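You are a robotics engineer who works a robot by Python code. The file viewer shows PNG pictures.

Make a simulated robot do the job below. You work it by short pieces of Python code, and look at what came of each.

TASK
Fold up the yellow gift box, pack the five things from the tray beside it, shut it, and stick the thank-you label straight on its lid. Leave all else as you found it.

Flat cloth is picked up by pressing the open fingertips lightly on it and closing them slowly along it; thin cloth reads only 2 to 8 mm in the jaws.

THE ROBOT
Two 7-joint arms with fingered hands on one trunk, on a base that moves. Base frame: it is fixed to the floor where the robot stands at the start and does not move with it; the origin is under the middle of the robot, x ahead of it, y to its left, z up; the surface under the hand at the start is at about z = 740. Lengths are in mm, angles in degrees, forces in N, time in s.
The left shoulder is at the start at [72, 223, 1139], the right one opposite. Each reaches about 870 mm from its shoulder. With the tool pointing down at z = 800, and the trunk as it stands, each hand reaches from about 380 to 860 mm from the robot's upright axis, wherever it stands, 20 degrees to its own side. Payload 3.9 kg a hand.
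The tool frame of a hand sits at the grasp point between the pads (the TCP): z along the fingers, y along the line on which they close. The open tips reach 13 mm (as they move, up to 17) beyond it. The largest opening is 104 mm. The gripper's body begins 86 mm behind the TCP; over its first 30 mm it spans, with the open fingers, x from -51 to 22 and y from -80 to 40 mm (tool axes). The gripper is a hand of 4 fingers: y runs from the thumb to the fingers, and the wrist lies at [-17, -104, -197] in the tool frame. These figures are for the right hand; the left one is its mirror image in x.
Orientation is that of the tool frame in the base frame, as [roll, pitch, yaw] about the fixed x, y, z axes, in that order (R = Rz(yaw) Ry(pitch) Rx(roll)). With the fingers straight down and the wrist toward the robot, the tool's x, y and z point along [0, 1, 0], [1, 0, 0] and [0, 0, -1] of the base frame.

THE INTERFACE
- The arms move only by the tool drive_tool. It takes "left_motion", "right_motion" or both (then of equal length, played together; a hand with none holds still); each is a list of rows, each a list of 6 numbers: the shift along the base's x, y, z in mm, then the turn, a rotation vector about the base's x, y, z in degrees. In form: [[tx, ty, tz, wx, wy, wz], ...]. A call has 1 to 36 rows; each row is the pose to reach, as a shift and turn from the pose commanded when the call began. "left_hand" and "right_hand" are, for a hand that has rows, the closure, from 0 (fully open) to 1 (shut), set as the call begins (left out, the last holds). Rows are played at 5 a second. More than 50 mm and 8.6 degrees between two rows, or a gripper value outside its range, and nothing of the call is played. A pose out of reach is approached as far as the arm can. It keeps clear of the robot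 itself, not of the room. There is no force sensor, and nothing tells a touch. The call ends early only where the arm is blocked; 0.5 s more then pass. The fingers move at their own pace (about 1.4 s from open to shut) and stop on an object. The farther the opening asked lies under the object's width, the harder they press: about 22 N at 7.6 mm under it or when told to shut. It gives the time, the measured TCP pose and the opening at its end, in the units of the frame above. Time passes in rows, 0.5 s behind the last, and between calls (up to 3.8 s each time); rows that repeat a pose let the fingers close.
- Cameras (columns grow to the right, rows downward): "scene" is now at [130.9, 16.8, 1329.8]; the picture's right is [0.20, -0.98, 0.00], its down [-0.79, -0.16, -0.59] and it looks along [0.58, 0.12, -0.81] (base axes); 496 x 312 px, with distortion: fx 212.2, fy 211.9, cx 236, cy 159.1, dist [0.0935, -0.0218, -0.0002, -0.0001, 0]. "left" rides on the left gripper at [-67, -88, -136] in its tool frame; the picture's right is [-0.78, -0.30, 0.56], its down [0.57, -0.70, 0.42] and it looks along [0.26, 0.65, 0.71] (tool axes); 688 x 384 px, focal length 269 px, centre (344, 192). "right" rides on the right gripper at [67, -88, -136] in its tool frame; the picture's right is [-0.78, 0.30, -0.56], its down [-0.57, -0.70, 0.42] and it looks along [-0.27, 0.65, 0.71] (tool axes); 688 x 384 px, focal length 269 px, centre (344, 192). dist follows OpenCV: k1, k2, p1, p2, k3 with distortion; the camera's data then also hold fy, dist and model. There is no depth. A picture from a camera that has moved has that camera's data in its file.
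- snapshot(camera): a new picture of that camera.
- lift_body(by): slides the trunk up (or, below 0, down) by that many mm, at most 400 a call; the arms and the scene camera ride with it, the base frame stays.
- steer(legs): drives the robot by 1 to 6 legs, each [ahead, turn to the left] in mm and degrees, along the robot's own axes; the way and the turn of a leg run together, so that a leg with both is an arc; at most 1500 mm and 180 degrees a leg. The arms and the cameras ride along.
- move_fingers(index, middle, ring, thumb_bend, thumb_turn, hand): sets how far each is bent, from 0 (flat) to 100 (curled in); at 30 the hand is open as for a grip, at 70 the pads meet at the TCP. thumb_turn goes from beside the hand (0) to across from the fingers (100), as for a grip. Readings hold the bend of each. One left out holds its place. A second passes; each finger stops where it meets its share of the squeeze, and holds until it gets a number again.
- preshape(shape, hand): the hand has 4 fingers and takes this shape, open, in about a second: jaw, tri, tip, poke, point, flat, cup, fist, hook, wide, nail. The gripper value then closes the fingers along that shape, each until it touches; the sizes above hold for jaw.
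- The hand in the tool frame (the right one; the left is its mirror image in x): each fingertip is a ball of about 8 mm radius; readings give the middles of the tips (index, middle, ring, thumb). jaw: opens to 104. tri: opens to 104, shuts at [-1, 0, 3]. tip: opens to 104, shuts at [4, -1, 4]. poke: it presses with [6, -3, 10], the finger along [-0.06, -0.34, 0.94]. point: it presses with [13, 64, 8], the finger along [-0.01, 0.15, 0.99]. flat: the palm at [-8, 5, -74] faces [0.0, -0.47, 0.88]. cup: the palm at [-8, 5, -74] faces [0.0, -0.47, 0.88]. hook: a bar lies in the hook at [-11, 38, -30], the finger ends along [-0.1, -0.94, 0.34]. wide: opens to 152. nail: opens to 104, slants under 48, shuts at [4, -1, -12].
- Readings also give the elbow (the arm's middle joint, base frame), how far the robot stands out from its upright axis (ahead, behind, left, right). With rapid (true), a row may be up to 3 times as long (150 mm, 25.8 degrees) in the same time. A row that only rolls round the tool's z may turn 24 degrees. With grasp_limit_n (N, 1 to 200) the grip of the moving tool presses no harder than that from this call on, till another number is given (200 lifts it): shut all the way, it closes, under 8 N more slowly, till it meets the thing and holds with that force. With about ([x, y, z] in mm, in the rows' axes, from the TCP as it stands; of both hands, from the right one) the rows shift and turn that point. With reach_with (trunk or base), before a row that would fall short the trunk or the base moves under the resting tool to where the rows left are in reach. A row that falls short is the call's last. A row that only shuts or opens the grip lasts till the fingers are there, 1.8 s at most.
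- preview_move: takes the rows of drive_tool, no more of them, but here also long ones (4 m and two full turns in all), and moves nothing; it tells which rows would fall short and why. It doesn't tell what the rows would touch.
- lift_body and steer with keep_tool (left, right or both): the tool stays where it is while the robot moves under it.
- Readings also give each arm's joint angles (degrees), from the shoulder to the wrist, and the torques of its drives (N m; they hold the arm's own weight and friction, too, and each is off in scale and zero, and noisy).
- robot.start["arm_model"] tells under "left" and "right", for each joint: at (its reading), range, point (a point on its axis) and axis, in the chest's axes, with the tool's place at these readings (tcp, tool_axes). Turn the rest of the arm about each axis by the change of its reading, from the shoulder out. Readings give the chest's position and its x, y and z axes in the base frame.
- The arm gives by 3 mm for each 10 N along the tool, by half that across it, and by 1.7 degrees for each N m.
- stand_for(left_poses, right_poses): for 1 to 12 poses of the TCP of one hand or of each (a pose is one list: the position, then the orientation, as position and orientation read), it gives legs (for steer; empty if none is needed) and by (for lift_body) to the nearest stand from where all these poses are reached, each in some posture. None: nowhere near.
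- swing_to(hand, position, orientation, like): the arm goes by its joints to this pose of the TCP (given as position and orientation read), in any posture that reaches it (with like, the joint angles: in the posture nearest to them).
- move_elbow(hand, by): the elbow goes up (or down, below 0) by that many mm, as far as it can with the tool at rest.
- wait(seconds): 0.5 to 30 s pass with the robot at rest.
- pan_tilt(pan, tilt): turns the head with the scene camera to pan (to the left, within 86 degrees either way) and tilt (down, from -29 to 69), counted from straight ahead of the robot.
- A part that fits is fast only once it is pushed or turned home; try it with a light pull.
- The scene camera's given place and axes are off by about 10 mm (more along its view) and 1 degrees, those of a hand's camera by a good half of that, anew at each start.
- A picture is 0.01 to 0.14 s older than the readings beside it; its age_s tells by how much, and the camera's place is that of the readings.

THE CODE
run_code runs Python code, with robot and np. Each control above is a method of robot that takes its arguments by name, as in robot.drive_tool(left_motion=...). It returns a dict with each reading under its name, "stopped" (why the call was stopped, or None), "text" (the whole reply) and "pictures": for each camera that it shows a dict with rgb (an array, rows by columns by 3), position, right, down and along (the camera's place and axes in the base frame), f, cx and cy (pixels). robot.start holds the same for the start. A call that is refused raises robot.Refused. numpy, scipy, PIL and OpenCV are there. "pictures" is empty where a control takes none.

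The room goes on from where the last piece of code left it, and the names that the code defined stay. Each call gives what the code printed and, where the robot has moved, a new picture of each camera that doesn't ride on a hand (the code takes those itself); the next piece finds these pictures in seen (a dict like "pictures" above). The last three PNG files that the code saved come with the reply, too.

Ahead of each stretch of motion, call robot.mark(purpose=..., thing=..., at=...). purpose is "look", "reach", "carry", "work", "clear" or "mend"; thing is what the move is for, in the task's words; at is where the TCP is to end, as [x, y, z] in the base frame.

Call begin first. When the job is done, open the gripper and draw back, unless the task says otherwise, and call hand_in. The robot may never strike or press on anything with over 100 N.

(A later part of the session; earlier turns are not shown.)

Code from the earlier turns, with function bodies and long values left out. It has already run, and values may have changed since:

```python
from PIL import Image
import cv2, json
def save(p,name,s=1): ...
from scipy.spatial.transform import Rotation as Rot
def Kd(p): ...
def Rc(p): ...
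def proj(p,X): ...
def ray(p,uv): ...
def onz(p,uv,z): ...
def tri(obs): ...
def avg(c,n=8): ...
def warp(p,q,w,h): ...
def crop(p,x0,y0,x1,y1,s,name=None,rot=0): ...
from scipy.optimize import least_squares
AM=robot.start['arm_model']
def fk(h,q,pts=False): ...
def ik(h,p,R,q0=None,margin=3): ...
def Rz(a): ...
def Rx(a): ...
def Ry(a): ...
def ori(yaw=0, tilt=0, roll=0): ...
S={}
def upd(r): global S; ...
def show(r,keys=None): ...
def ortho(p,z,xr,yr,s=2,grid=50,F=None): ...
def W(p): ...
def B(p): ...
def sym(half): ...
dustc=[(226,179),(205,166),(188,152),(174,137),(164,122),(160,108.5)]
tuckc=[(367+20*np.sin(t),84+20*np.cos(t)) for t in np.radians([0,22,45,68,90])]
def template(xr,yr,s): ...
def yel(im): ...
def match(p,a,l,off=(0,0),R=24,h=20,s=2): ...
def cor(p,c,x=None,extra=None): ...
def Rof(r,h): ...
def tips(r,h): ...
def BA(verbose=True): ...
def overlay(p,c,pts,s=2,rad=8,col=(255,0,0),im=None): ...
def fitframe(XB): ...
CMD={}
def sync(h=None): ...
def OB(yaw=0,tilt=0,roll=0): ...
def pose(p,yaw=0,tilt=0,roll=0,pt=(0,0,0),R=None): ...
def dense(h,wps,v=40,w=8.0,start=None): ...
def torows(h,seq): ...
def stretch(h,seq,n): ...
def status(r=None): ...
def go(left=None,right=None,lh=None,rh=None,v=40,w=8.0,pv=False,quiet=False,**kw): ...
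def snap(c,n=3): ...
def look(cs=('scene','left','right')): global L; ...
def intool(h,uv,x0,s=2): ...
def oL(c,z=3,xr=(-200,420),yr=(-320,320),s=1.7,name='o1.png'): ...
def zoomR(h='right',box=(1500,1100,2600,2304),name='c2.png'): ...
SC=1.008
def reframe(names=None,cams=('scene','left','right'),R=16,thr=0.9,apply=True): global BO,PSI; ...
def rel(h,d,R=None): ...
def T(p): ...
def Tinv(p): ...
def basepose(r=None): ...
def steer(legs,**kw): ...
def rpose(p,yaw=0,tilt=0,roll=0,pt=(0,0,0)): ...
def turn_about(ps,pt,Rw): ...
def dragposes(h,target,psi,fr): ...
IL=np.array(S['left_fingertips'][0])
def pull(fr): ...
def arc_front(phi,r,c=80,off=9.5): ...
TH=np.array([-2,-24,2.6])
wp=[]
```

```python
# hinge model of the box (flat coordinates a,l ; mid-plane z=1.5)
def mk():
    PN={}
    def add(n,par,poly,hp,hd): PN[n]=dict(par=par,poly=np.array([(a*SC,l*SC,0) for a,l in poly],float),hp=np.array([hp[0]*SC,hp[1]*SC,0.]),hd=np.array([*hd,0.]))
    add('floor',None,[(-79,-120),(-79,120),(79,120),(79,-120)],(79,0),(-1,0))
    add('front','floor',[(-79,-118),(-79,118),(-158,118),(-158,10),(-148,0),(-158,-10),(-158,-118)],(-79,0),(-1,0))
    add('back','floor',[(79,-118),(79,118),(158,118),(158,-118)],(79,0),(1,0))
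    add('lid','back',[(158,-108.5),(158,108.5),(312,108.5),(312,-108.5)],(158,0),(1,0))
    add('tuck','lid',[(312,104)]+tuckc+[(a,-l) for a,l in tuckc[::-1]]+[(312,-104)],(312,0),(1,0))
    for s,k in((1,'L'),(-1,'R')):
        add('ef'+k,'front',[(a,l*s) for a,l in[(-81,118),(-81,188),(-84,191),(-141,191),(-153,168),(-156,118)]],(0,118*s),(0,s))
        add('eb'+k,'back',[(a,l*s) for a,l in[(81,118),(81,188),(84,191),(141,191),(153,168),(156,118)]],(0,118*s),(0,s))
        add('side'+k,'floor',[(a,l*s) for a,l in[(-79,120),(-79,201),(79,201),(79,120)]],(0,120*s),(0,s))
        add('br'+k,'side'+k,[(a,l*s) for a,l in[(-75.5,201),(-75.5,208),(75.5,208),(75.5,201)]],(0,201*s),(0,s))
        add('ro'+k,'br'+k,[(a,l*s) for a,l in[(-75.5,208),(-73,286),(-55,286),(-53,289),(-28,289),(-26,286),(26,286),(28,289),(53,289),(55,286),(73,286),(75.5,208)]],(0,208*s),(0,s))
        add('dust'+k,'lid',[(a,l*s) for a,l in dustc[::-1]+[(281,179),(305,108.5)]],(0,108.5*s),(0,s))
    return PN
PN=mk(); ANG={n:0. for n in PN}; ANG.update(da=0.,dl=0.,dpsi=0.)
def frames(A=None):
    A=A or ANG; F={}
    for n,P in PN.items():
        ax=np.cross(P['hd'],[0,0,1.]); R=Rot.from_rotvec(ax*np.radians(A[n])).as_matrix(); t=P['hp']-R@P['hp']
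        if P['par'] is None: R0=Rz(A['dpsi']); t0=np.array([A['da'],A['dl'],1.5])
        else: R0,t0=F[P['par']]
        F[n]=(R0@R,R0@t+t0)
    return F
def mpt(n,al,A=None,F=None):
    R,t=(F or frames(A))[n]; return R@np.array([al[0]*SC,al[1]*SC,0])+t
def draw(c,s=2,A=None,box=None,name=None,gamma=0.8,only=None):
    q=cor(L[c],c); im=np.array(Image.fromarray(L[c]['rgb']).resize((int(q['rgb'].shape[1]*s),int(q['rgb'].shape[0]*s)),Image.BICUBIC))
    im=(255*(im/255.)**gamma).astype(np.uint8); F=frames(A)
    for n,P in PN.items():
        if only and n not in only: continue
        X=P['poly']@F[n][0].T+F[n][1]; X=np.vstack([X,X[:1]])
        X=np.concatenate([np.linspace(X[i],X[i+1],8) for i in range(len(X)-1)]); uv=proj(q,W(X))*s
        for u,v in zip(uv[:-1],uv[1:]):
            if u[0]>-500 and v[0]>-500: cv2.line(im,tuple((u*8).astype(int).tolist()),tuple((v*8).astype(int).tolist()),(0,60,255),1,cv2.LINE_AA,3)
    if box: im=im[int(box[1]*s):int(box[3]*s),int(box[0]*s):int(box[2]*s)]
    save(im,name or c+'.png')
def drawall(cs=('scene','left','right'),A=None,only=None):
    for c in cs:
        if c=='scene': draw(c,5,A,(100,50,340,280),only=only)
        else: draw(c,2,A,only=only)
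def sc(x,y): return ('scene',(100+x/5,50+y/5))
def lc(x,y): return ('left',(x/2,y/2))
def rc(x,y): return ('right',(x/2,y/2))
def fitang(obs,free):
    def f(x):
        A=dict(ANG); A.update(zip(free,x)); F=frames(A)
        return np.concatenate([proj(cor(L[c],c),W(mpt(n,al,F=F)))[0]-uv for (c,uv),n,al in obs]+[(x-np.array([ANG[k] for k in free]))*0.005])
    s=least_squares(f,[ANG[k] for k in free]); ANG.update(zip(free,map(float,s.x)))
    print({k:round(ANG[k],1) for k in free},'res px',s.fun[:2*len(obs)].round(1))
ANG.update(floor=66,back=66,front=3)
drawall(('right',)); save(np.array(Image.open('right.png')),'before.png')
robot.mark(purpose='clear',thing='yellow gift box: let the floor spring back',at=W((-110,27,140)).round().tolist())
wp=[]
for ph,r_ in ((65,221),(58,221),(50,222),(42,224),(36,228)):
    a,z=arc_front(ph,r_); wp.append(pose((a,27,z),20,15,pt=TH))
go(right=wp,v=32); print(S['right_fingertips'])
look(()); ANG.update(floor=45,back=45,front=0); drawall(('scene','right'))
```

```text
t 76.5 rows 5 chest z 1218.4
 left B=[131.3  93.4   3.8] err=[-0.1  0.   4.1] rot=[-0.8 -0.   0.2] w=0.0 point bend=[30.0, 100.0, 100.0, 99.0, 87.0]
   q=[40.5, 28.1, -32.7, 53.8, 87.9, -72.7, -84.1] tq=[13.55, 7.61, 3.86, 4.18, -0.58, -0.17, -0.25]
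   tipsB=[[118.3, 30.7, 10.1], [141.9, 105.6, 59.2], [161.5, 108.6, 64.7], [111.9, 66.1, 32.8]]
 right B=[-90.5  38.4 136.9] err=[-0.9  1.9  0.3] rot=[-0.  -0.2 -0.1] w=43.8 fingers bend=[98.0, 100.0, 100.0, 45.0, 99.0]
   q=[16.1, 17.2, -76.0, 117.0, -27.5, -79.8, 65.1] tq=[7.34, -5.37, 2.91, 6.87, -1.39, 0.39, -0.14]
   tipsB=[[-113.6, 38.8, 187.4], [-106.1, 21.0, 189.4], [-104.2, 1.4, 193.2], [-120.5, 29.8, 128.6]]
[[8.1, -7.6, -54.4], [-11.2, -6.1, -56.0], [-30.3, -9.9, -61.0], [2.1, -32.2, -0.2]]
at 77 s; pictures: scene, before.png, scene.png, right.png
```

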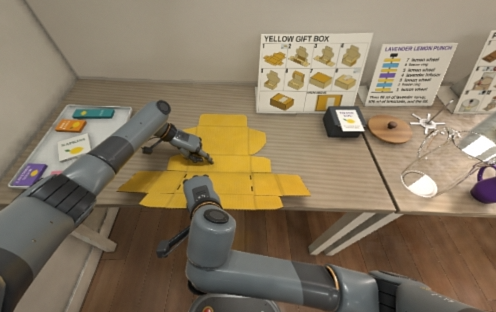

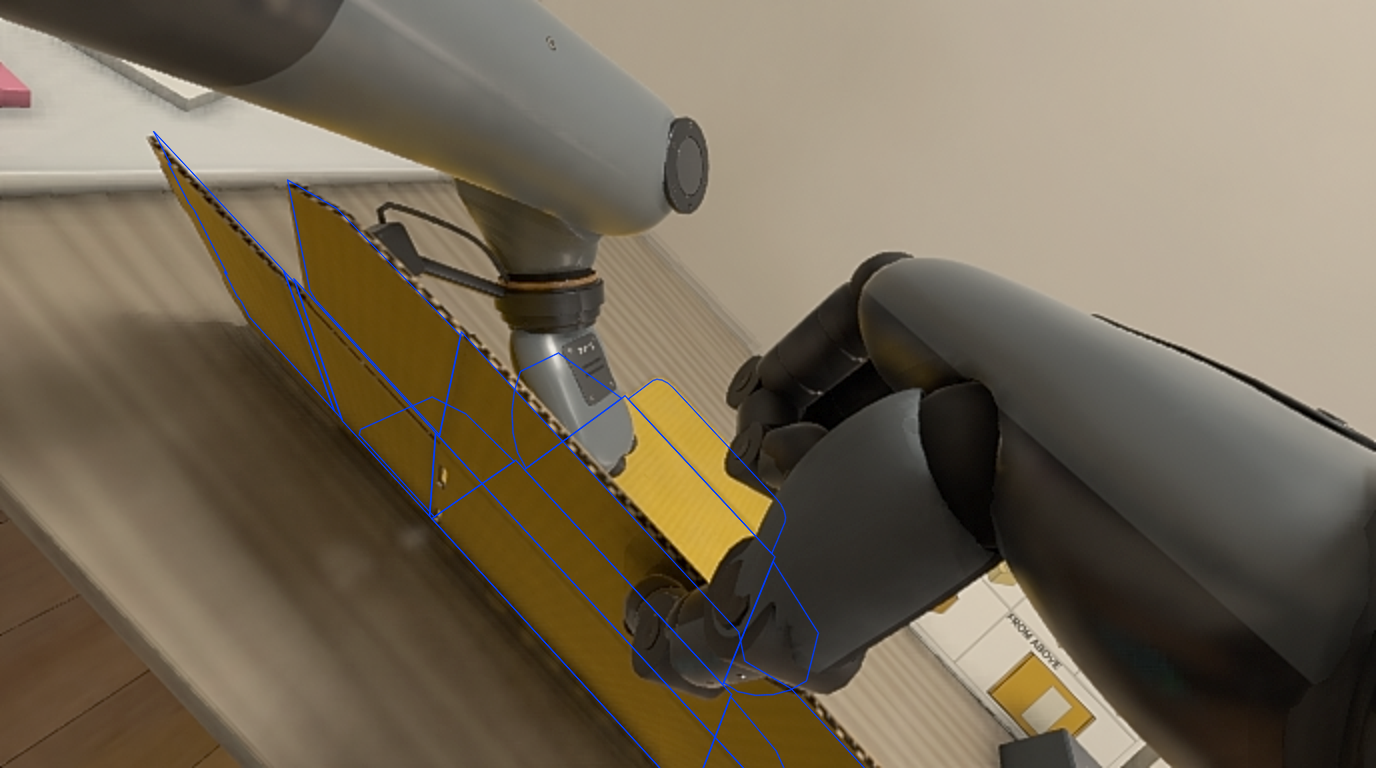

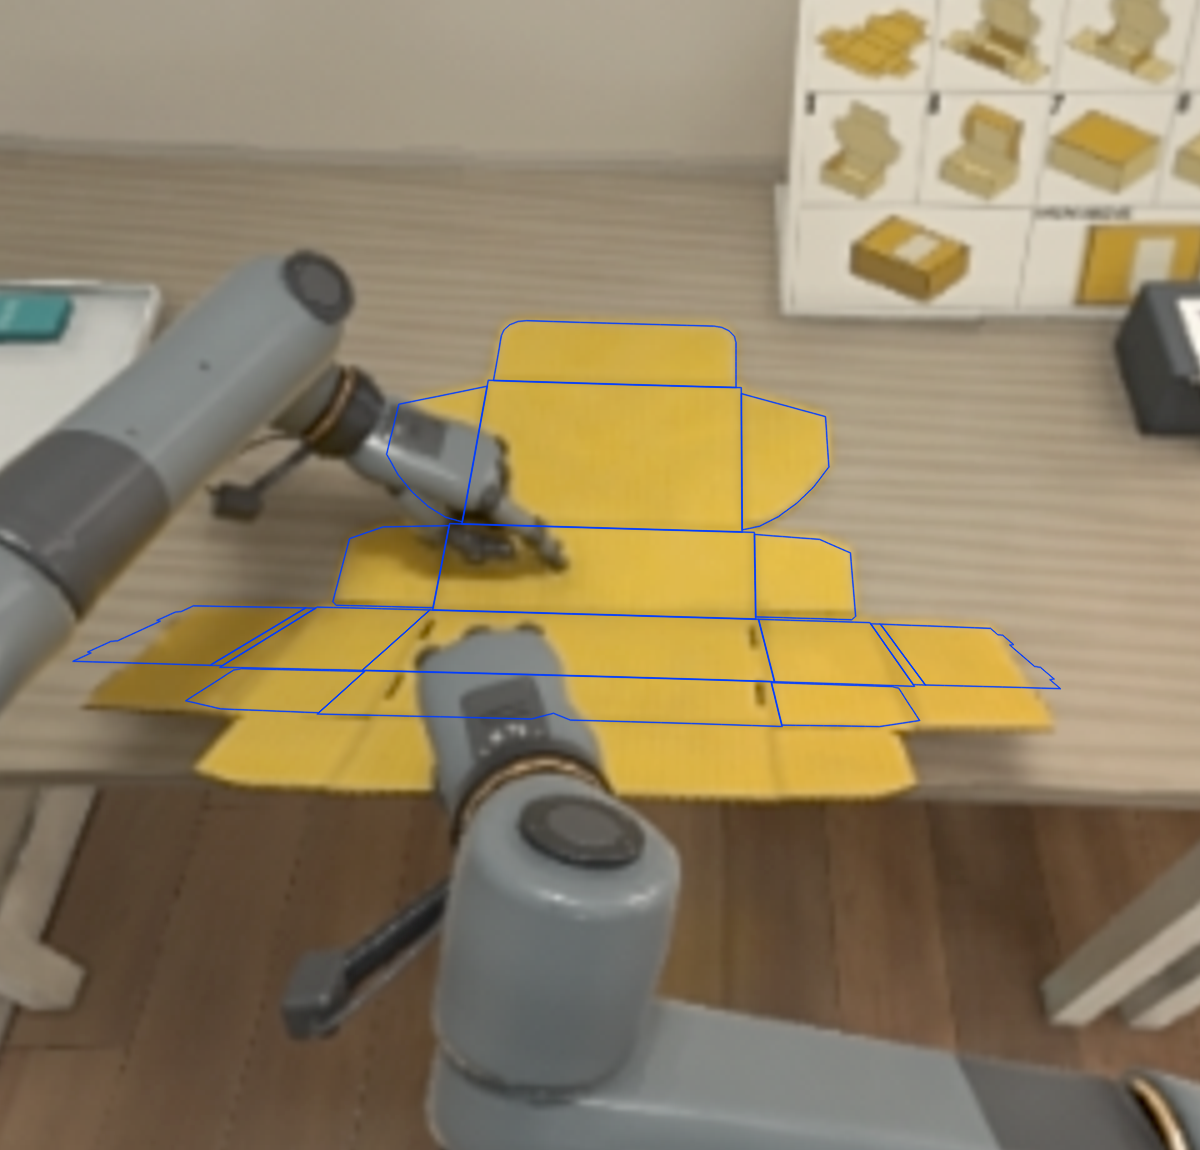

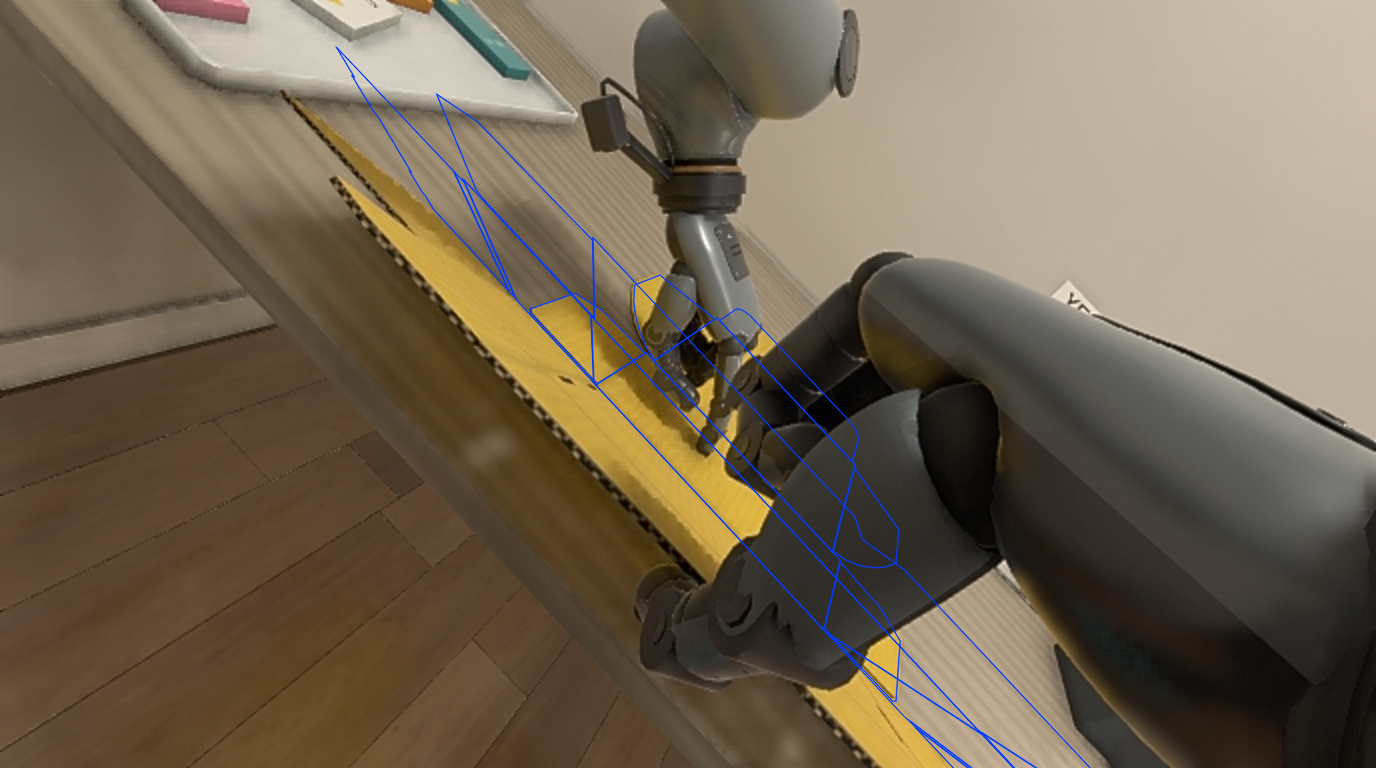

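```python
TH=np.array(S['right_fingertips'][3]); wp=[]
for ph,r_ in ((30,228),(24,228),(18,230)):
    a,z=arc_front(ph,r_); wp.append(pose((a,27,z),20,15,pt=TH))
go(right=wp,v=32); print(S['right_fingertips'])
look(()); ANG.update(floor=25,back=25,front=0); drawall(('scene','right'))
```

```text
t 77.6 rows 3 chest z 1216.2
 left B=[131.2  93.5   3.7] err=[-0.2  0.1  4. ] rot=[-0.8 -0.   0.2] w=95.8 point bend=[30.0, 100.0, 100.0, 99.0, 87.0]
   q=[40.4, 28.2, -32.7, 54.0, 87.9, -72.7, -84.1] tq=[13.89, 7.07, 4.08, 3.81, -0.66, -0.04, -0.19]
   tipsB=[[118.2, 30.8, 10.0], [141.8, 105.7, 59.1], [161.4, 108.7, 64.6], [111.8, 66.1, 32.7]]
 right B=[-112.    38.1   71.1] err=[-0.3  2.4 -0.6] rot=[-0.1 -0.1 -0.1] w=42.8 fingers bend=[98.0, 100.0, 100.0, 45.0, 100.0]
   q=[12.8, 19.4, -80.4, 109.5, -33.8, -72.5, 73.1] tq=[5.92, -4.54, 1.94, 6.9, -1.42, 0.52, -0.07]
   tipsB=[[-135.0, 38.4, 121.6], [-127.5, 20.7, 123.6], [-125.7, 1.0, 127.5], [-139.1, 26.6, 64.1]]
[[8.1, -7.6, -54.4], [-11.2, -6.1, -56.0], [-30.3, -9.9, -61.0], [-1.6, -30.2, -0.9]]
at 78 s; pictures: scene, scene.png, right.png
```

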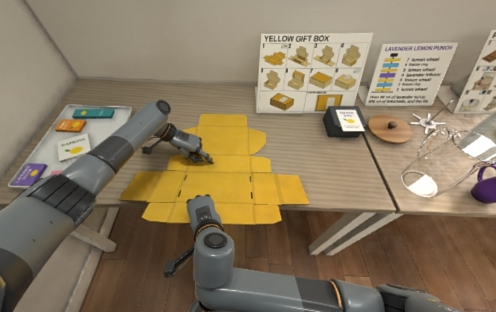

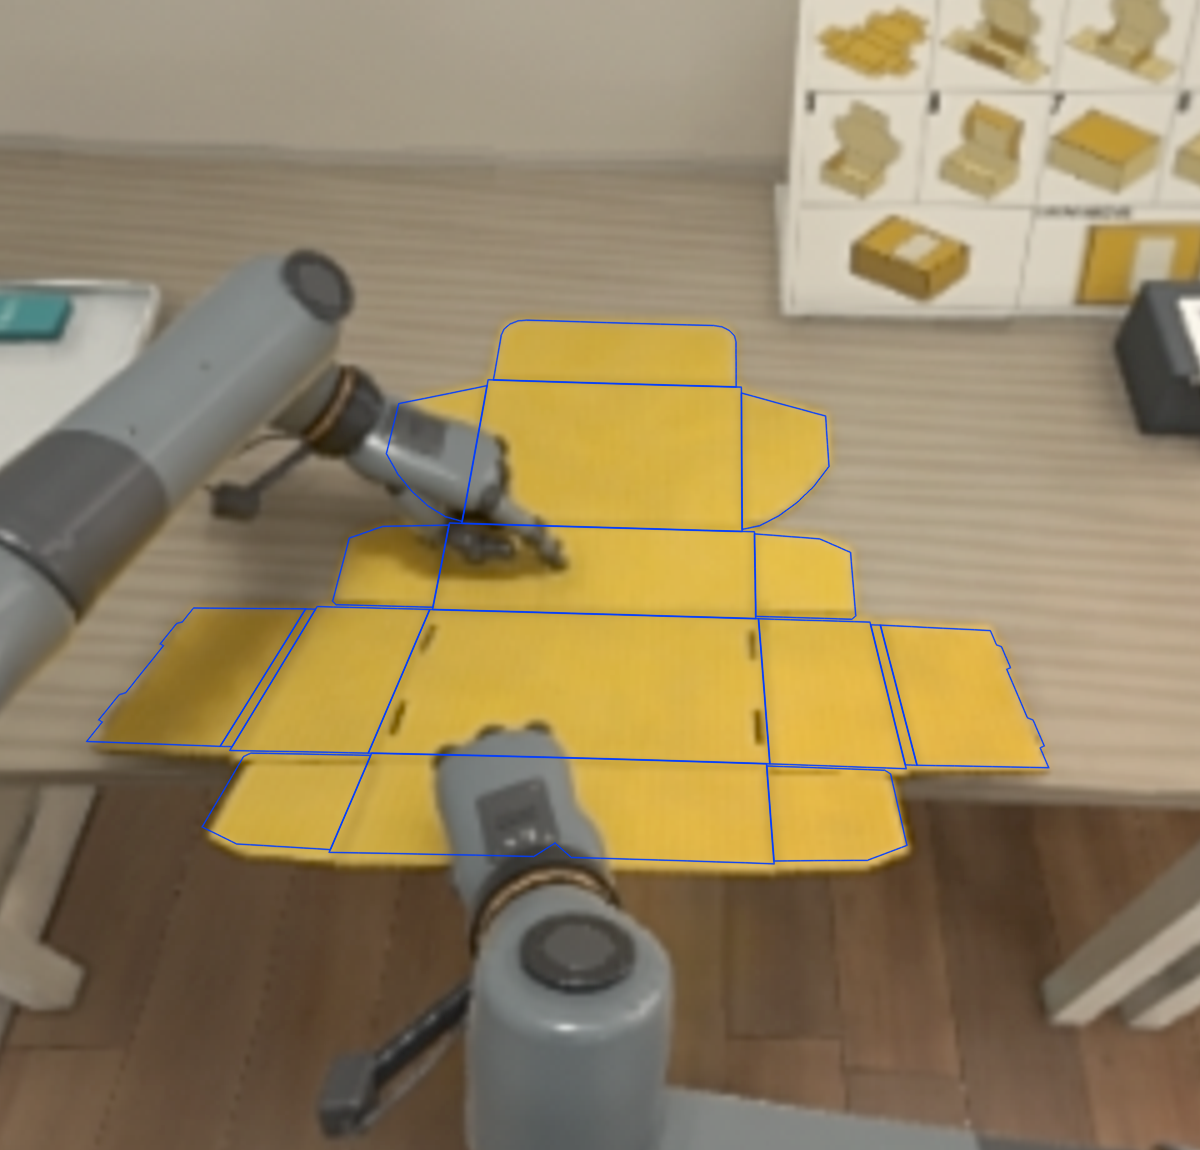

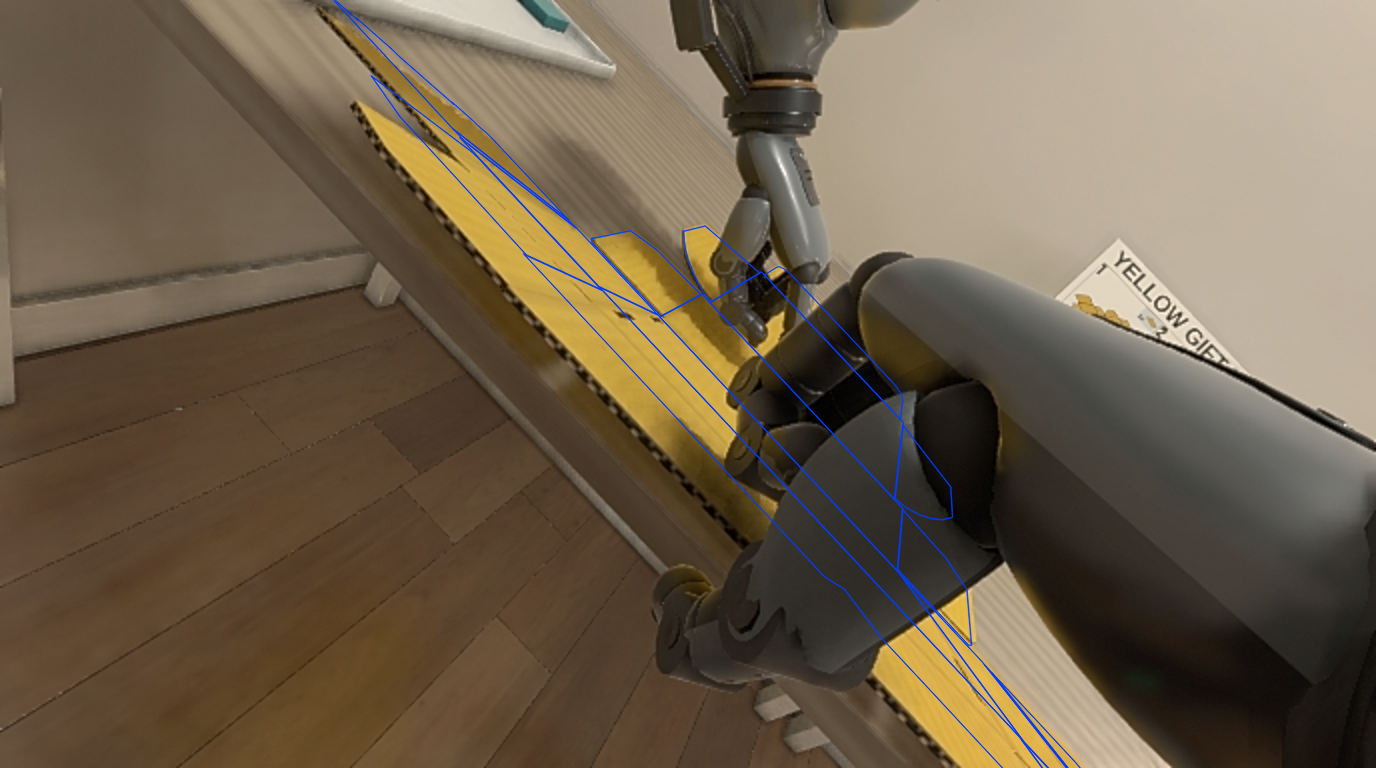

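```python
fitang([(rc(353,103),'efL',(-141,191)),(rc(318,9),'roL',(-73,286))],['floor']); ANG['back']=ANG['floor']
print('index MCP',intool('right',(888,280),14),intool('right',(888,280),18),'thumb base',intool('right',(955,440),5),'thumb MCP',intool('right',(740,600),12))
SH={'point':[[12.5,63,0],[-11,-6,-56],[-30,-9.5,-61.5],[19,30,-26]],
    'jaw':[[12,59,3],[-11,60,4],[-35,60,0],[0,-60,1]],'shut':[[7,8,4],[-11,8,4],[-30,8,0],[0,-9,3]],
    'half':[[10,31,4],[-11,31,4],[-33,31,0],[0,-32,3]],'wide':[[14.5,81,-14],[-11,81,-11],[-36,80,-14],[0,-84,-14]],
    'flat':[[16.7,98,-25],[-10.5,105,-22],[-39,97,-24],[45,20,-25]],'thumb':[[8,-7.6,-54],[-11,-6,-56],[-30,-10,-61],[0,-30,-1]]}
def jawtips(w):
    f=(w+16)/2; return [[7+5*w/104,f,4],[-11,f,4],[-30-5*w/104,f,0],[0,-f,2]]
MCP=np.array([[11,38,-72],[-11,38,-72],[-33,33,-76.]])
def finger(m,t,Ls=(41,23,19)):
    d=t-m; u=d[1:]; D=np.linalg.norm(u)
    def ch(b):
        a=np.cumsum([0,b,b*.65]); P=np.cumsum(np.array(Ls)[:,None]*np.c_[np.cos(a),np.sin(a)],0); return P
    bs=np.radians(np.arange(0,115,1.)); b=bs[np.argmin([abs(np.linalg.norm(ch(b)[-1])-D) for b in bs])]
    P=ch(b); rot=np.arctan2(u[1],u[0])-np.arctan2(P[-1,1],P[-1,0]); P=P@np.array([[np.cos(rot),np.sin(rot)],[-np.sin(rot),np.cos(rot)]])*D/np.linalg.norm(P[-1])
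    return [m]+[np.r_[m[0]+d[0]*f,m[1:]+p] for f,p in zip((.5,.78,1),P)]
def handmodel(h,T_):
    T_=np.array(T_,float); sp=[]
    def cap(a,b,r0,r1,n,tag):
        for f in np.linspace(0,1,n): sp.append((*(np.array(a)*(1-f)+np.array(b)*f),r0*(1-f)+r1*f,tag))
    for i,nm in enumerate(('index','middle','ring')):
        J=finger(MCP[i],T_[i]); cap(J[0],J[1],11,9.5,5,nm+'P'); cap(J[1],J[2],9.5,8.5,3,nm+'M'); cap(J[2],J[3],8.5,8,3,nm+'T')
    tb=np.array([4,-12,-88.]); t=T_[3]; d=t-tb; D=np.linalg.norm(d); n=np.array([0,-d[2],d[1]]);n/=np.linalg.norm(n); k=np.sqrt(max(0,104**2-D**2))*.42
    m=tb+d*.47+n*k; ip=tb+d*.8+n*k*.6
    cap(tb,m,17,14,4,'thumbB'); cap(m,ip,12,10,4,'thumbP'); cap(ip,t,10,8,3,'thumbT')
    for x in(8,-12,-34): cap((x,30,-80),(x*.5-7,-35,-115),13,17,5,'palm')
    wr=np.array([-17,-104,-197.]); ax=np.array([0,.602,.799])
    cap(wr+ax*90,wr+ax*60,29,30,2,'wristring'); cap(wr+ax*30,wr-ax*35,40,42,4,'wrist')
    cam=np.array([67,-88,-136.]); sp.append((*(cam-np.array([-.27,.65,.71])*10),21,'cam')); cap(wr+ax*70+[28,0,0],cam-[10,5,10],8,8,3,'camarm')
    A=np.array([s[:4] for s in sp],float); 
    if h=='left': A[:,0]*=-1
    return A,[s[4] for s in sp]
def tipsR(h):
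    t=np.array(S[h+'_fingertips'],float)
    if h=='left': t[:,0]*=-1
    return t
def chestT(): return np.array(S['chest position']),np.array(S['chest axes']).T
def armspheres(h,q):
    o,Rch=chestT(); P,Q,pts=fk(h,q,True); 
    el=pts[3]; j5=pts[4]; u=(j5-el); 
    m=AM[h]; R=np.eye(3)
    for i in range(4): a=np.array(m['axis'][i]); R=R@Rot.from_rotvec(a/np.linalg.norm(a)*np.radians(q[i]-m['at'][i])).as_matrix()
    a5=R@np.array(m['axis'][4]); t=np.dot(pts[5]-j5,a5); end=j5+a5*t
    X=np.array([j5+(end-j5)*f for f in np.linspace(-.45,1,10)]); return np.c_[X@Rch.T+o,np.full(len(X),40.)]
def spheres(h,ps,T_,q=None):
    A,tg=handmodel(h,T_); X=np.c_[A[:,:3]@ps[1].T+ps[0],A[:,3]]
    if q is not None: Y=armspheres(h,q); X=np.vstack([X,Y]); tg=tg+['forearm']*len(Y)
    return X,tg
def drawhand(c,s=2,box=None,name=None):
    q=cor(L[c],c); im=None
    for h in('left','right'):
        if h==c: 
            X,tg=spheres(h,(np.array(S[h+'_position']),Rof(S,h)),tipsR(h)); X=X[[t[-1] in 'PMT' for t in tg]]
        else: X,tg=spheres(h,(np.array(S[h+'_position']),Rof(S,h)),tipsR(h),S[h+'_joint angles'])
        for x in X: im=overlay(L[c],c,x[:3],s,x[3],im=im)
    if box: im=im[int(box[1]*s):int(box[3]*s),int(box[0]*s):int(box[2]*s)]
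    save(im,name or c+'.png')
drawhand('scene',4,(0,70,330,312)); drawhand('right',4,(240,0,520,384))
```

```text
{'floor': 22.5} res px [-2.1 -1.1 -0.7 -1.9]
index MCP [ 14.   26.8 -80.9] [ 18.   18.9 -84.6] thumb base [  5.  -19.7 -90.1] thumb MCP [ 12.  -45.5 -49.5]
at 78 s; pictures: scene.png, right.png
```

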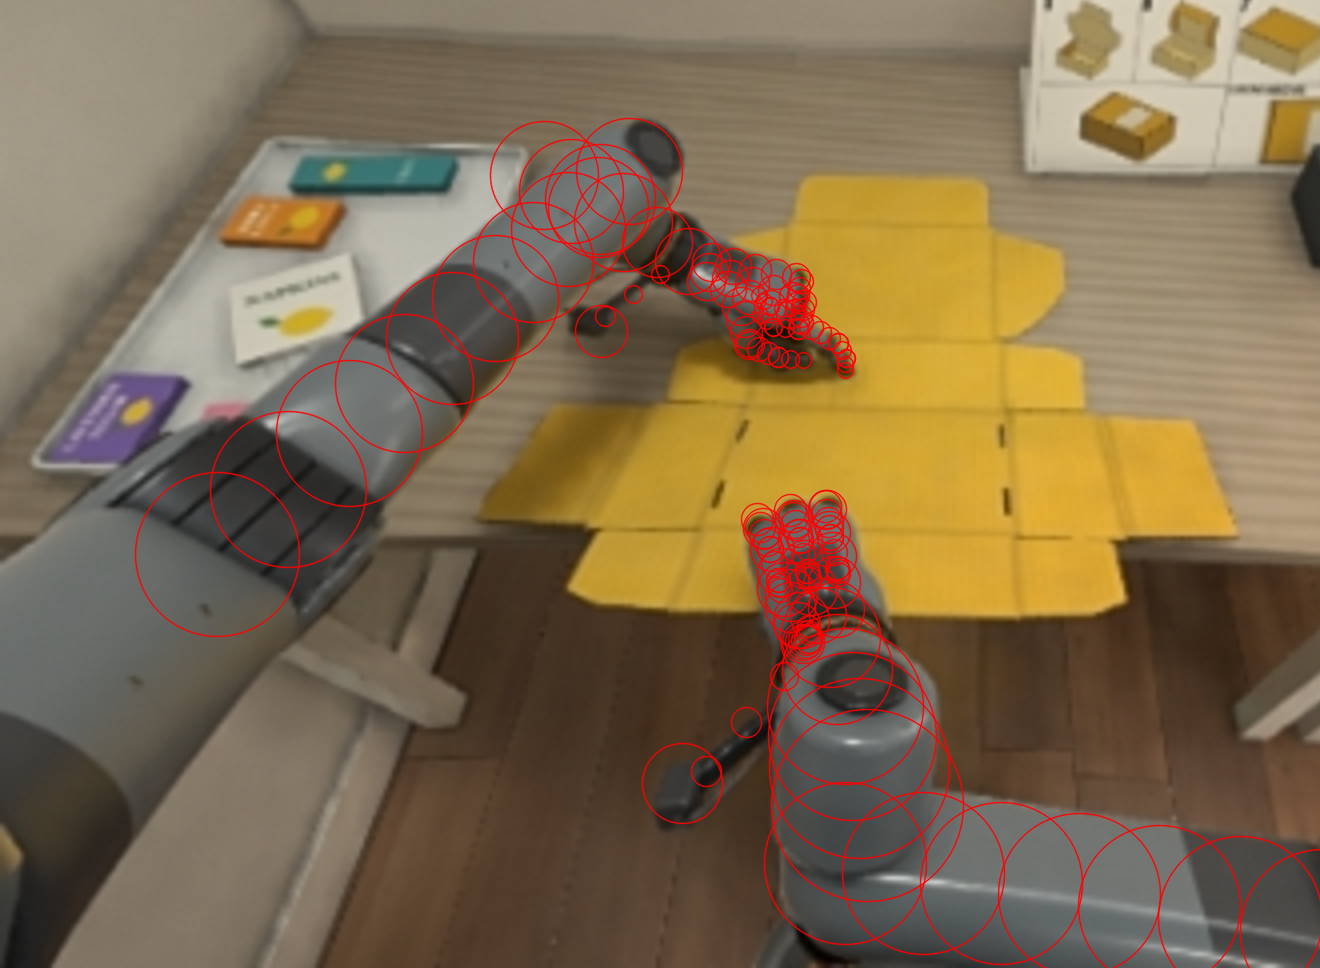

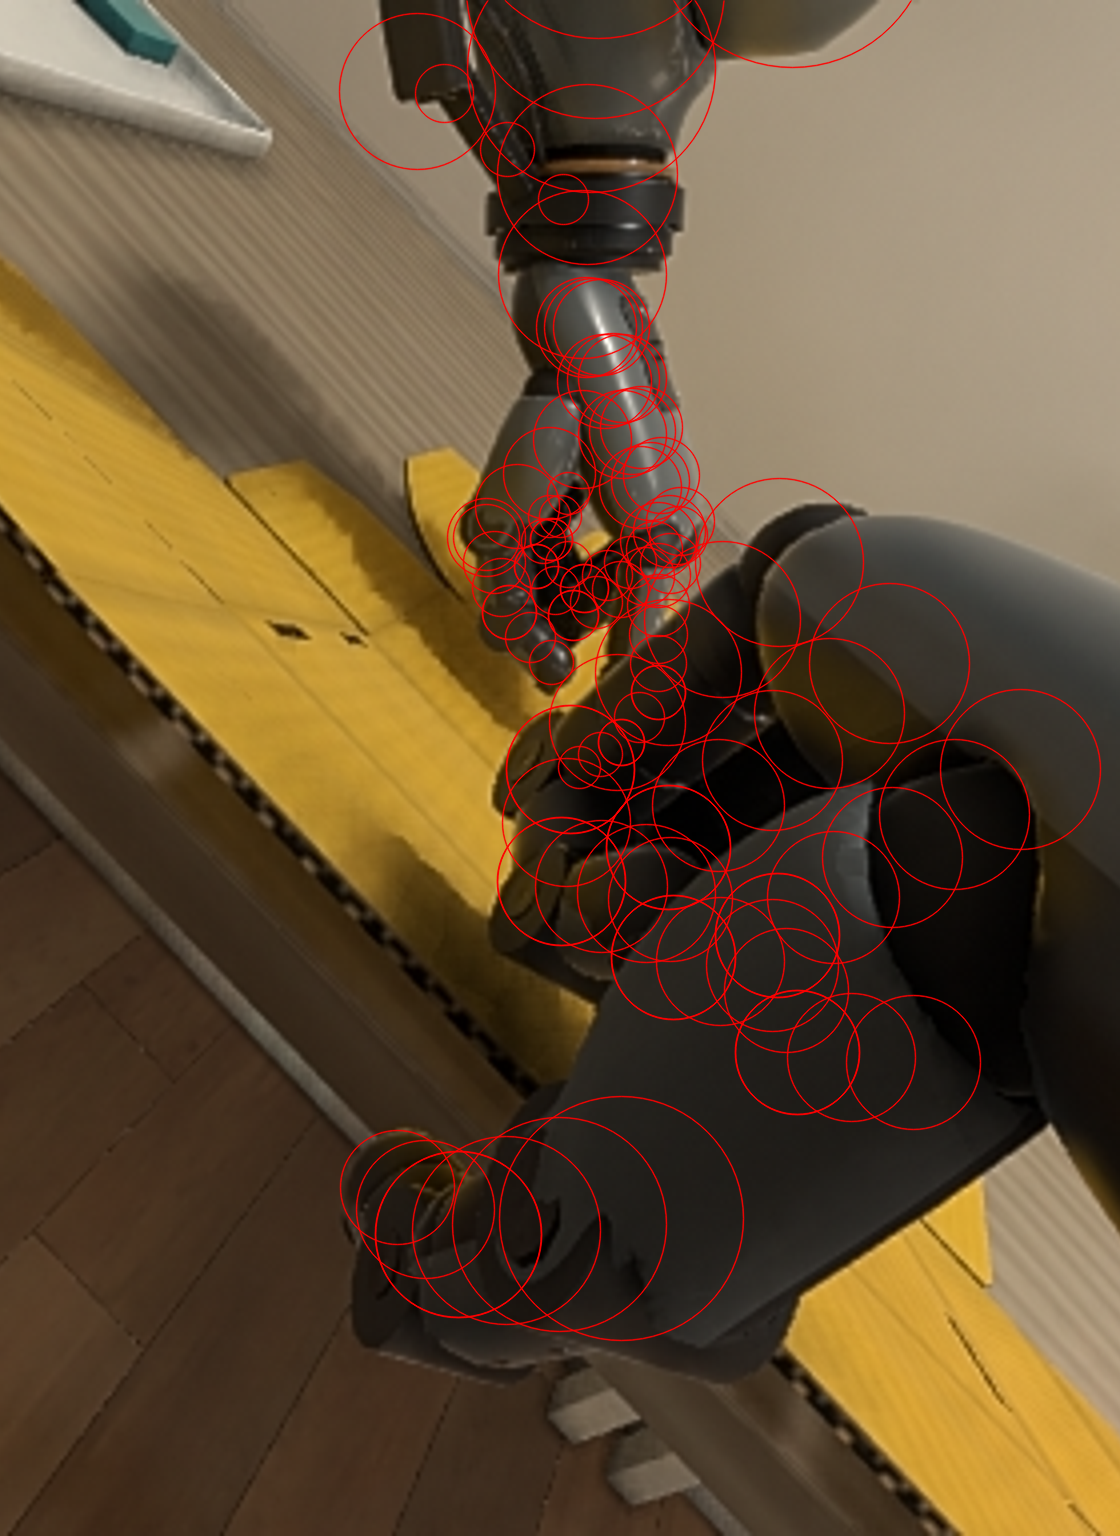

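```python
MCP=np.array([[11,33,-78],[-11,33,-78],[-33,29,-81.]])
finger.__defaults__=((45,24,19),)
def pdist(P,Fr,X):
    R,t=Fr; Y=(X[:,:3]-t)@R; poly=P['poly'][:,:2].astype(np.float32)
    d=np.array([max(0,-cv2.pointPolygonTest(poly,(float(y[0]),float(y[1])),True)) for y in Y])
    return np.hypot(d,Y[:,2])-1.5-X[:,3],Y[:,2],Y
QS={}
def clear(h,ps,T_,A=None,thr=8,doik=True,cz=None,skip=(),ret=False):
    q=None; s=''
    if doik:
        o,Rch=chestT(); o=o.copy()
        if cz: o[2]=cz
        q,e=ik(h,(ps[0]-o)@Rch,Rch.T@ps[1],QS.get(h,S[h+'_joint angles'])); QS[h]=q; s=f'ik{e:.0f} el{q[3]:.0f} w{q[5]:.0f} '
    X,tg=spheres(h,ps,T_,q)
    if cz and doik: X[-10:,2]+=cz-chestT()[0][2]
    Xw=X.copy(); X[:,:3]=B(X[:,:3]); F=frames(A); out=[]
    for n,P in PN.items():
        if n in skip: continue
        d,sd,Y=pdist(P,F[n],X); seen_=set()
        for i in np.argsort(d)[:6]:
            if d[i]<thr and tg[i] not in seen_ and len(seen_)<2: seen_.add(tg[i]); out.append(f"{n}{'+' if sd[i]>0 else '-'}{tg[i]}:{d[i]:.0f}")
    Tx=T(Xw[:,:3]); dx=np.maximum(286-Tx[:,0],0); dz=np.maximum(X[:,2],0); d=np.hypot(dx,dz)-X[:,3]; i=np.argmin(d)
    if d[i]<thr: out.append(f'TABLE {tg[i]}:{d[i]:.0f}')
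    for nm,lo,hi in OBST:
        d=np.linalg.norm(np.maximum(np.maximum(lo-Tx,Tx-hi),0),axis=1)-X[:,3]; i=np.argmin(d)
        if d[i]<thr+10: out.append(f'{nm} {tg[i]}:{d[i]:.0f}')
    if ret: return Xw,tg
    return s+' '.join(out)
OBST=[('TRAY',np.array([340,800,700]),np.array([755,1090,770])),('CARD',np.array([740,-170,700]),np.array([900,250,1040])),('DISP',np.array([590,-160,700]),np.array([705,-40,825])),('WALL',np.array([-500,1110,0]),np.array([1000,1300,2000])),('BACK',np.array([940,-500,0]),np.array([1100,1300,2000]))]
def between(psl,Tl,psr,Tr):
    A,ta=clear('left',psl,Tl,ret=True); Bq,tb=clear('right',psr,Tr,ret=True)
    D=np.linalg.norm(A[:,None,:3]-Bq[None,:,:3],axis=2)-A[:,None,3]-Bq[None,:,3]; i,j=np.unravel_index(D.argmin(),D.shape)
    return f'hands {ta[i]}/{tb[j]}:{D[i,j]:.0f}'
def st(**k): A=dict(ANG); A.update(k); return A
def arc_back(th,r,off=9.5):
    f=np.radians(th); return (79.6+r*np.cos(f)+off*np.sin(f),1.5+r*np.sin(f)-off*np.cos(f))
IRp=np.array([12.5,63,0]); ILp=np.array([-12.5,63,0])
for ph,tl in((22,-8),(10,0),(0,8)):
    a,z=arc_front(ph,50,off=-9.5); print(ph,clear('right',pose((a,70,z),30,tl,pt=IRp),SH['point'],st(floor=ph,back=22)))
hold=pose((30,70,10),30,8,pt=IRp)
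for th in(120,130): print(th,clear('right',hold,SH['point'],st(floor=0,back=th),thr=25))
FT=np.array([-16.7,98,-25])
for th,r_,l,yaw,tl in((20,150,135,-45,15),(30,150,135,-50,15),(45,150,135,-60,15),(60,150,135,-75,15),(80,140,135,-90,15),(95,100,120,-95,15),(105,64,100,-95,12),(125,64,100,-95,12)):
    a,z=arc_back(th,r_); ps=pose((a,l,z),yaw,tl,pt=FT); print(th,round(a),round(z),clear('left',ps,SH['flat'],st(floor=0,back=th),cz=1130),between(ps,SH['flat'],hold,SH['point']))
```

```text
22 ik0 el96 w-72 floor+indexT:0
10 ik0 el96 w-63 floor+indexT:0
0 ik0 el94 w-53 floor+indexT:0 TABLE indexT:3
120 ik0 el94 w-53 floor+indexT:-1 floor+thumbP:17 back+indexM:13 back+indexP:13 lid+palm:-0 lid+ringP:2 TABLE indexT:2
130 ik0 el94 w-53 floor+indexT:-1 floor+thumbP:17 back+indexM:-0 back+indexP:-0 lid+palm:-11 lid+middleP:-9 tuck+wrist:-4 tuck+wristring:13 TABLE indexT:2
20 224 44 ik0 el80 w-54 ebL-thumbP:-10 ebL-thumbT:-10 dustL-middleM:-10 dustL-indexT:-8 hands thumbT/indexT:140
30 214 68 ik0 el80 w-60 ebL+thumbT:1 ebL+thumbP:4 dustL-indexT:-8 dustL-middleM:-7 hands thumbT/indexM:140
45 192 101 ik0 el77 w-70 dustL-middleP:-8 dustL-middleM:-8 hands thumbT/indexM:146
60 163 127 ik0 el67 w-84 dustL-indexM:-10 dustL-indexT:-10 hands thumbT/indexP:155
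80 113 138 ik0 el63 w-96 dustL-indexM:-4 dustL-indexP:-4 hands indexT/indexP:125
95 80 102 ik0 el66 w-96 lid-indexT:5 dustL-indexT:-0 dustL-indexM:3 hands indexT/indexP:76
105 72 66 ik0 el70 w-92 back-indexT:-0 back-indexM:6 lid-indexT:5 lid-indexM:6 ebL+thumbP:-3 ebL+thumbT:-3 dustL-indexM:6 dustL-indexT:6 hands indexT/indexP:44
125 51 59 ik0 el76 w-91 back-indexT:-0 ebL+thumbP:-0 ebL+thumbT:-0 hands indexT/indexP:27
at 78 s; pictures: none, as the robot has not moved
```

```python
for a_,yw,tl in((5,5,15),(5,10,12),(-10,10,15)):
    hold=pose((a_,70,10),yw,tl,pt=IRp)
    for th in(120,130): print(a_,yw,th,clear('right',hold,SH['point'],st(floor=0,back=th),thr=25))
robot.mark(purpose='reach',thing='yellow gift box: floor panel, to press it flat',at=W((-50,50,55)).round().tolist())
go(right=[(*pose((-168,27,68),20,15,pt=TH),30),pose((-172,35,125),15,8,pt=TH)],v=30,quiet=True)
upd(robot.preshape(shape='point',hand='right'))
a,z=arc_front(23,75,off=-16)
ps=pose((a,70,z),10,-6,pt=IRp); print(clear('right',ps,SH['point'],thr=15),between(CMD['left'],SH['point'],ps,SH['point']))
go(right=[pose((-40,60,125),10,0,pt=IRp),(*ps,20)],left=[rel('left',(0,0,0))],v=30)
print(S['right_fingertips'])
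```

```text
5 5 120 ik0 el83 w-70 floor+indexT:-1 floor+thumbP:10 front+thumbB:13 front+thumbP:14 TABLE indexT:2
5 5 130 ik0 el83 w-70 floor+indexT:-1 floor+thumbP:10 front+thumbB:13 front+thumbP:14 lid+indexM:25 lid+indexP:25 TABLE indexT:2
5 10 120 ik0 el87 w-67 floor+indexT:-1 floor+thumbP:13 front+thumbB:18 front+thumbP:18 TABLE indexT:2
5 10 130 ik0 el87 w-67 floor+indexT:-1 floor+thumbP:13 front+thumbB:18 front+thumbP:18 lid+palm:22 lid+indexM:23 TABLE indexT:2
-10 10 120 ik0 el87 w-67 floor+indexT:-1 floor+thumbP:10 front+thumbP:12 front+thumbT:12 TABLE indexT:2
-10 10 130 ik0 el87 w-67 floor+indexT:-1 floor+thumbP:10 front+thumbP:12 front+thumbT:12 TABLE indexT:2
ik0 el95 w-84 floor+indexT:7 hands indexP/indexM:80
t 81.5 rows 7 chest z 1216.0
 left B=[133.1  94.1   2.9] err=[1.7 0.8 3.2] rot=[-0.8 -0.   0.2] w=0.0 point bend=[29.0, 100.0, 100.0, 99.0, 87.0]
   q=[40.4, 28.2, -32.7, 54.0, 87.9, -72.8, -84.1] tq=[14.47, 6.51, 3.86, 3.9, -0.55, -0.06, -0.25]
   tipsB=[[120.1, 31.4, 9.2], [143.7, 106.3, 58.3], [163.3, 109.3, 63.8], [113.7, 66.8, 31.9]]
 right B=[-42.8  49.1  50.6] err=[-0.5  2.3 -1.5] rot=[0.1 0.1 0.1] w=0.0 point bend=[29.0, 100.0, 100.0, 99.0, 88.0]
   q=[20.6, 4.4, -64.9, 94.5, -7.3, -83.4, 62.9] tq=[9.37, -6.11, 2.31, 7.11, -1.37, 0.57, -0.1]
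   tipsB=[[16.0, 72.4, 44.0], [-40.9, 38.0, 106.9], [-40.8, 18.6, 112.3], [-13.3, 73.0, 73.4]]
[[12.7, 62.3, 0.0], [-11.2, -6.1, -56.0], [-30.3, -9.9, -61.0], [18.4, 30.6, -26.2]]
at 81 s; pictures: scene
```

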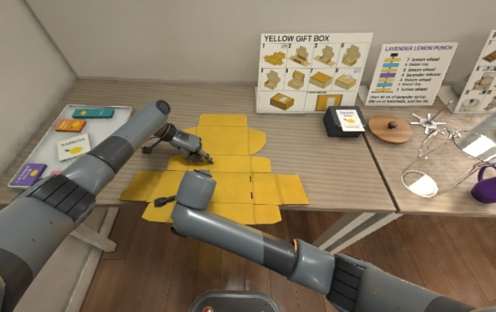

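```python
robot.mark(purpose='work',thing='yellow gift box: press floor flat so the back wall rises',at=W((-58,48,0)).round().tolist())
go(left=[(*rel('left',(0,5,18)),18),pose((130,130,70),-70,5,pt=IL),pose((140,215,75),-52,10,pt=IL)],v=40,quiet=True)
wp=[]
for ph,tl in((20,-4),(15,0),(10,4),(5,8),(1,12)):
    a,z=arc_front(ph,75,off=-9.5); wp.append(pose((a,70,z),10,tl,pt=IRp))
wp+=[(*pose((5,70,6.0),10,12,pt=IRp),3)]
go(right=wp,v=12)
upd(robot.preshape(shape='flat',hand='left')); print(S['left_fingertips'],S['left_bend'])
look(()); ANG.update(floor=0,back=20); drawall()
```

```text
t 85.7 rows 9 chest z 1218.5
 left B=[109.2 274.   65.2] err=[-2.8  1.3  1. ] rot=[-0.1 -0.3 -0.2] w=0.0 point bend=[30.0, 100.0, 100.0, 99.0, 87.0]
   q=[14.9, 50.0, -13.7, 82.2, 90.2, -58.2, -57.7] tq=[11.86, 11.69, 7.93, 5.56, 0.2, 0.26, -0.07]
   tipsB=[[136.0, 217.7, 76.5], [107.4, 293.4, 119.5], [120.8, 308.1, 124.8], [109.0, 242.3, 96.2]]
 right B=[-52.5  49.   -4.6] err=[1.  2.  2.5] rot=[ 0.2 -0.5 -0. ] w=0.0 point bend=[28.0, 100.0, 100.0, 99.0, 88.0]
   q=[15.6, 9.8, -76.4, 86.6, -32.7, -67.5, 83.4] tq=[6.08, -4.65, 1.37, 5.11, -0.48, 0.31, -0.14]
   tipsB=[[7.7, 72.7, 10.5], [-68.4, 34.7, 48.7], [-69.8, 15.1, 52.8], [-31.8, 71.2, 27.6]]
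[[-16.2, 93.4, -23.5], [10.9, 96.9, -10.8], [38.3, 91.9, -18.3], [-41.0, 55.0, -45.2]] [1.0, 6.0, 4.0, 36.0, 3.0]
at 87 s; pictures: scene, scene.png, left.png, right.png
```

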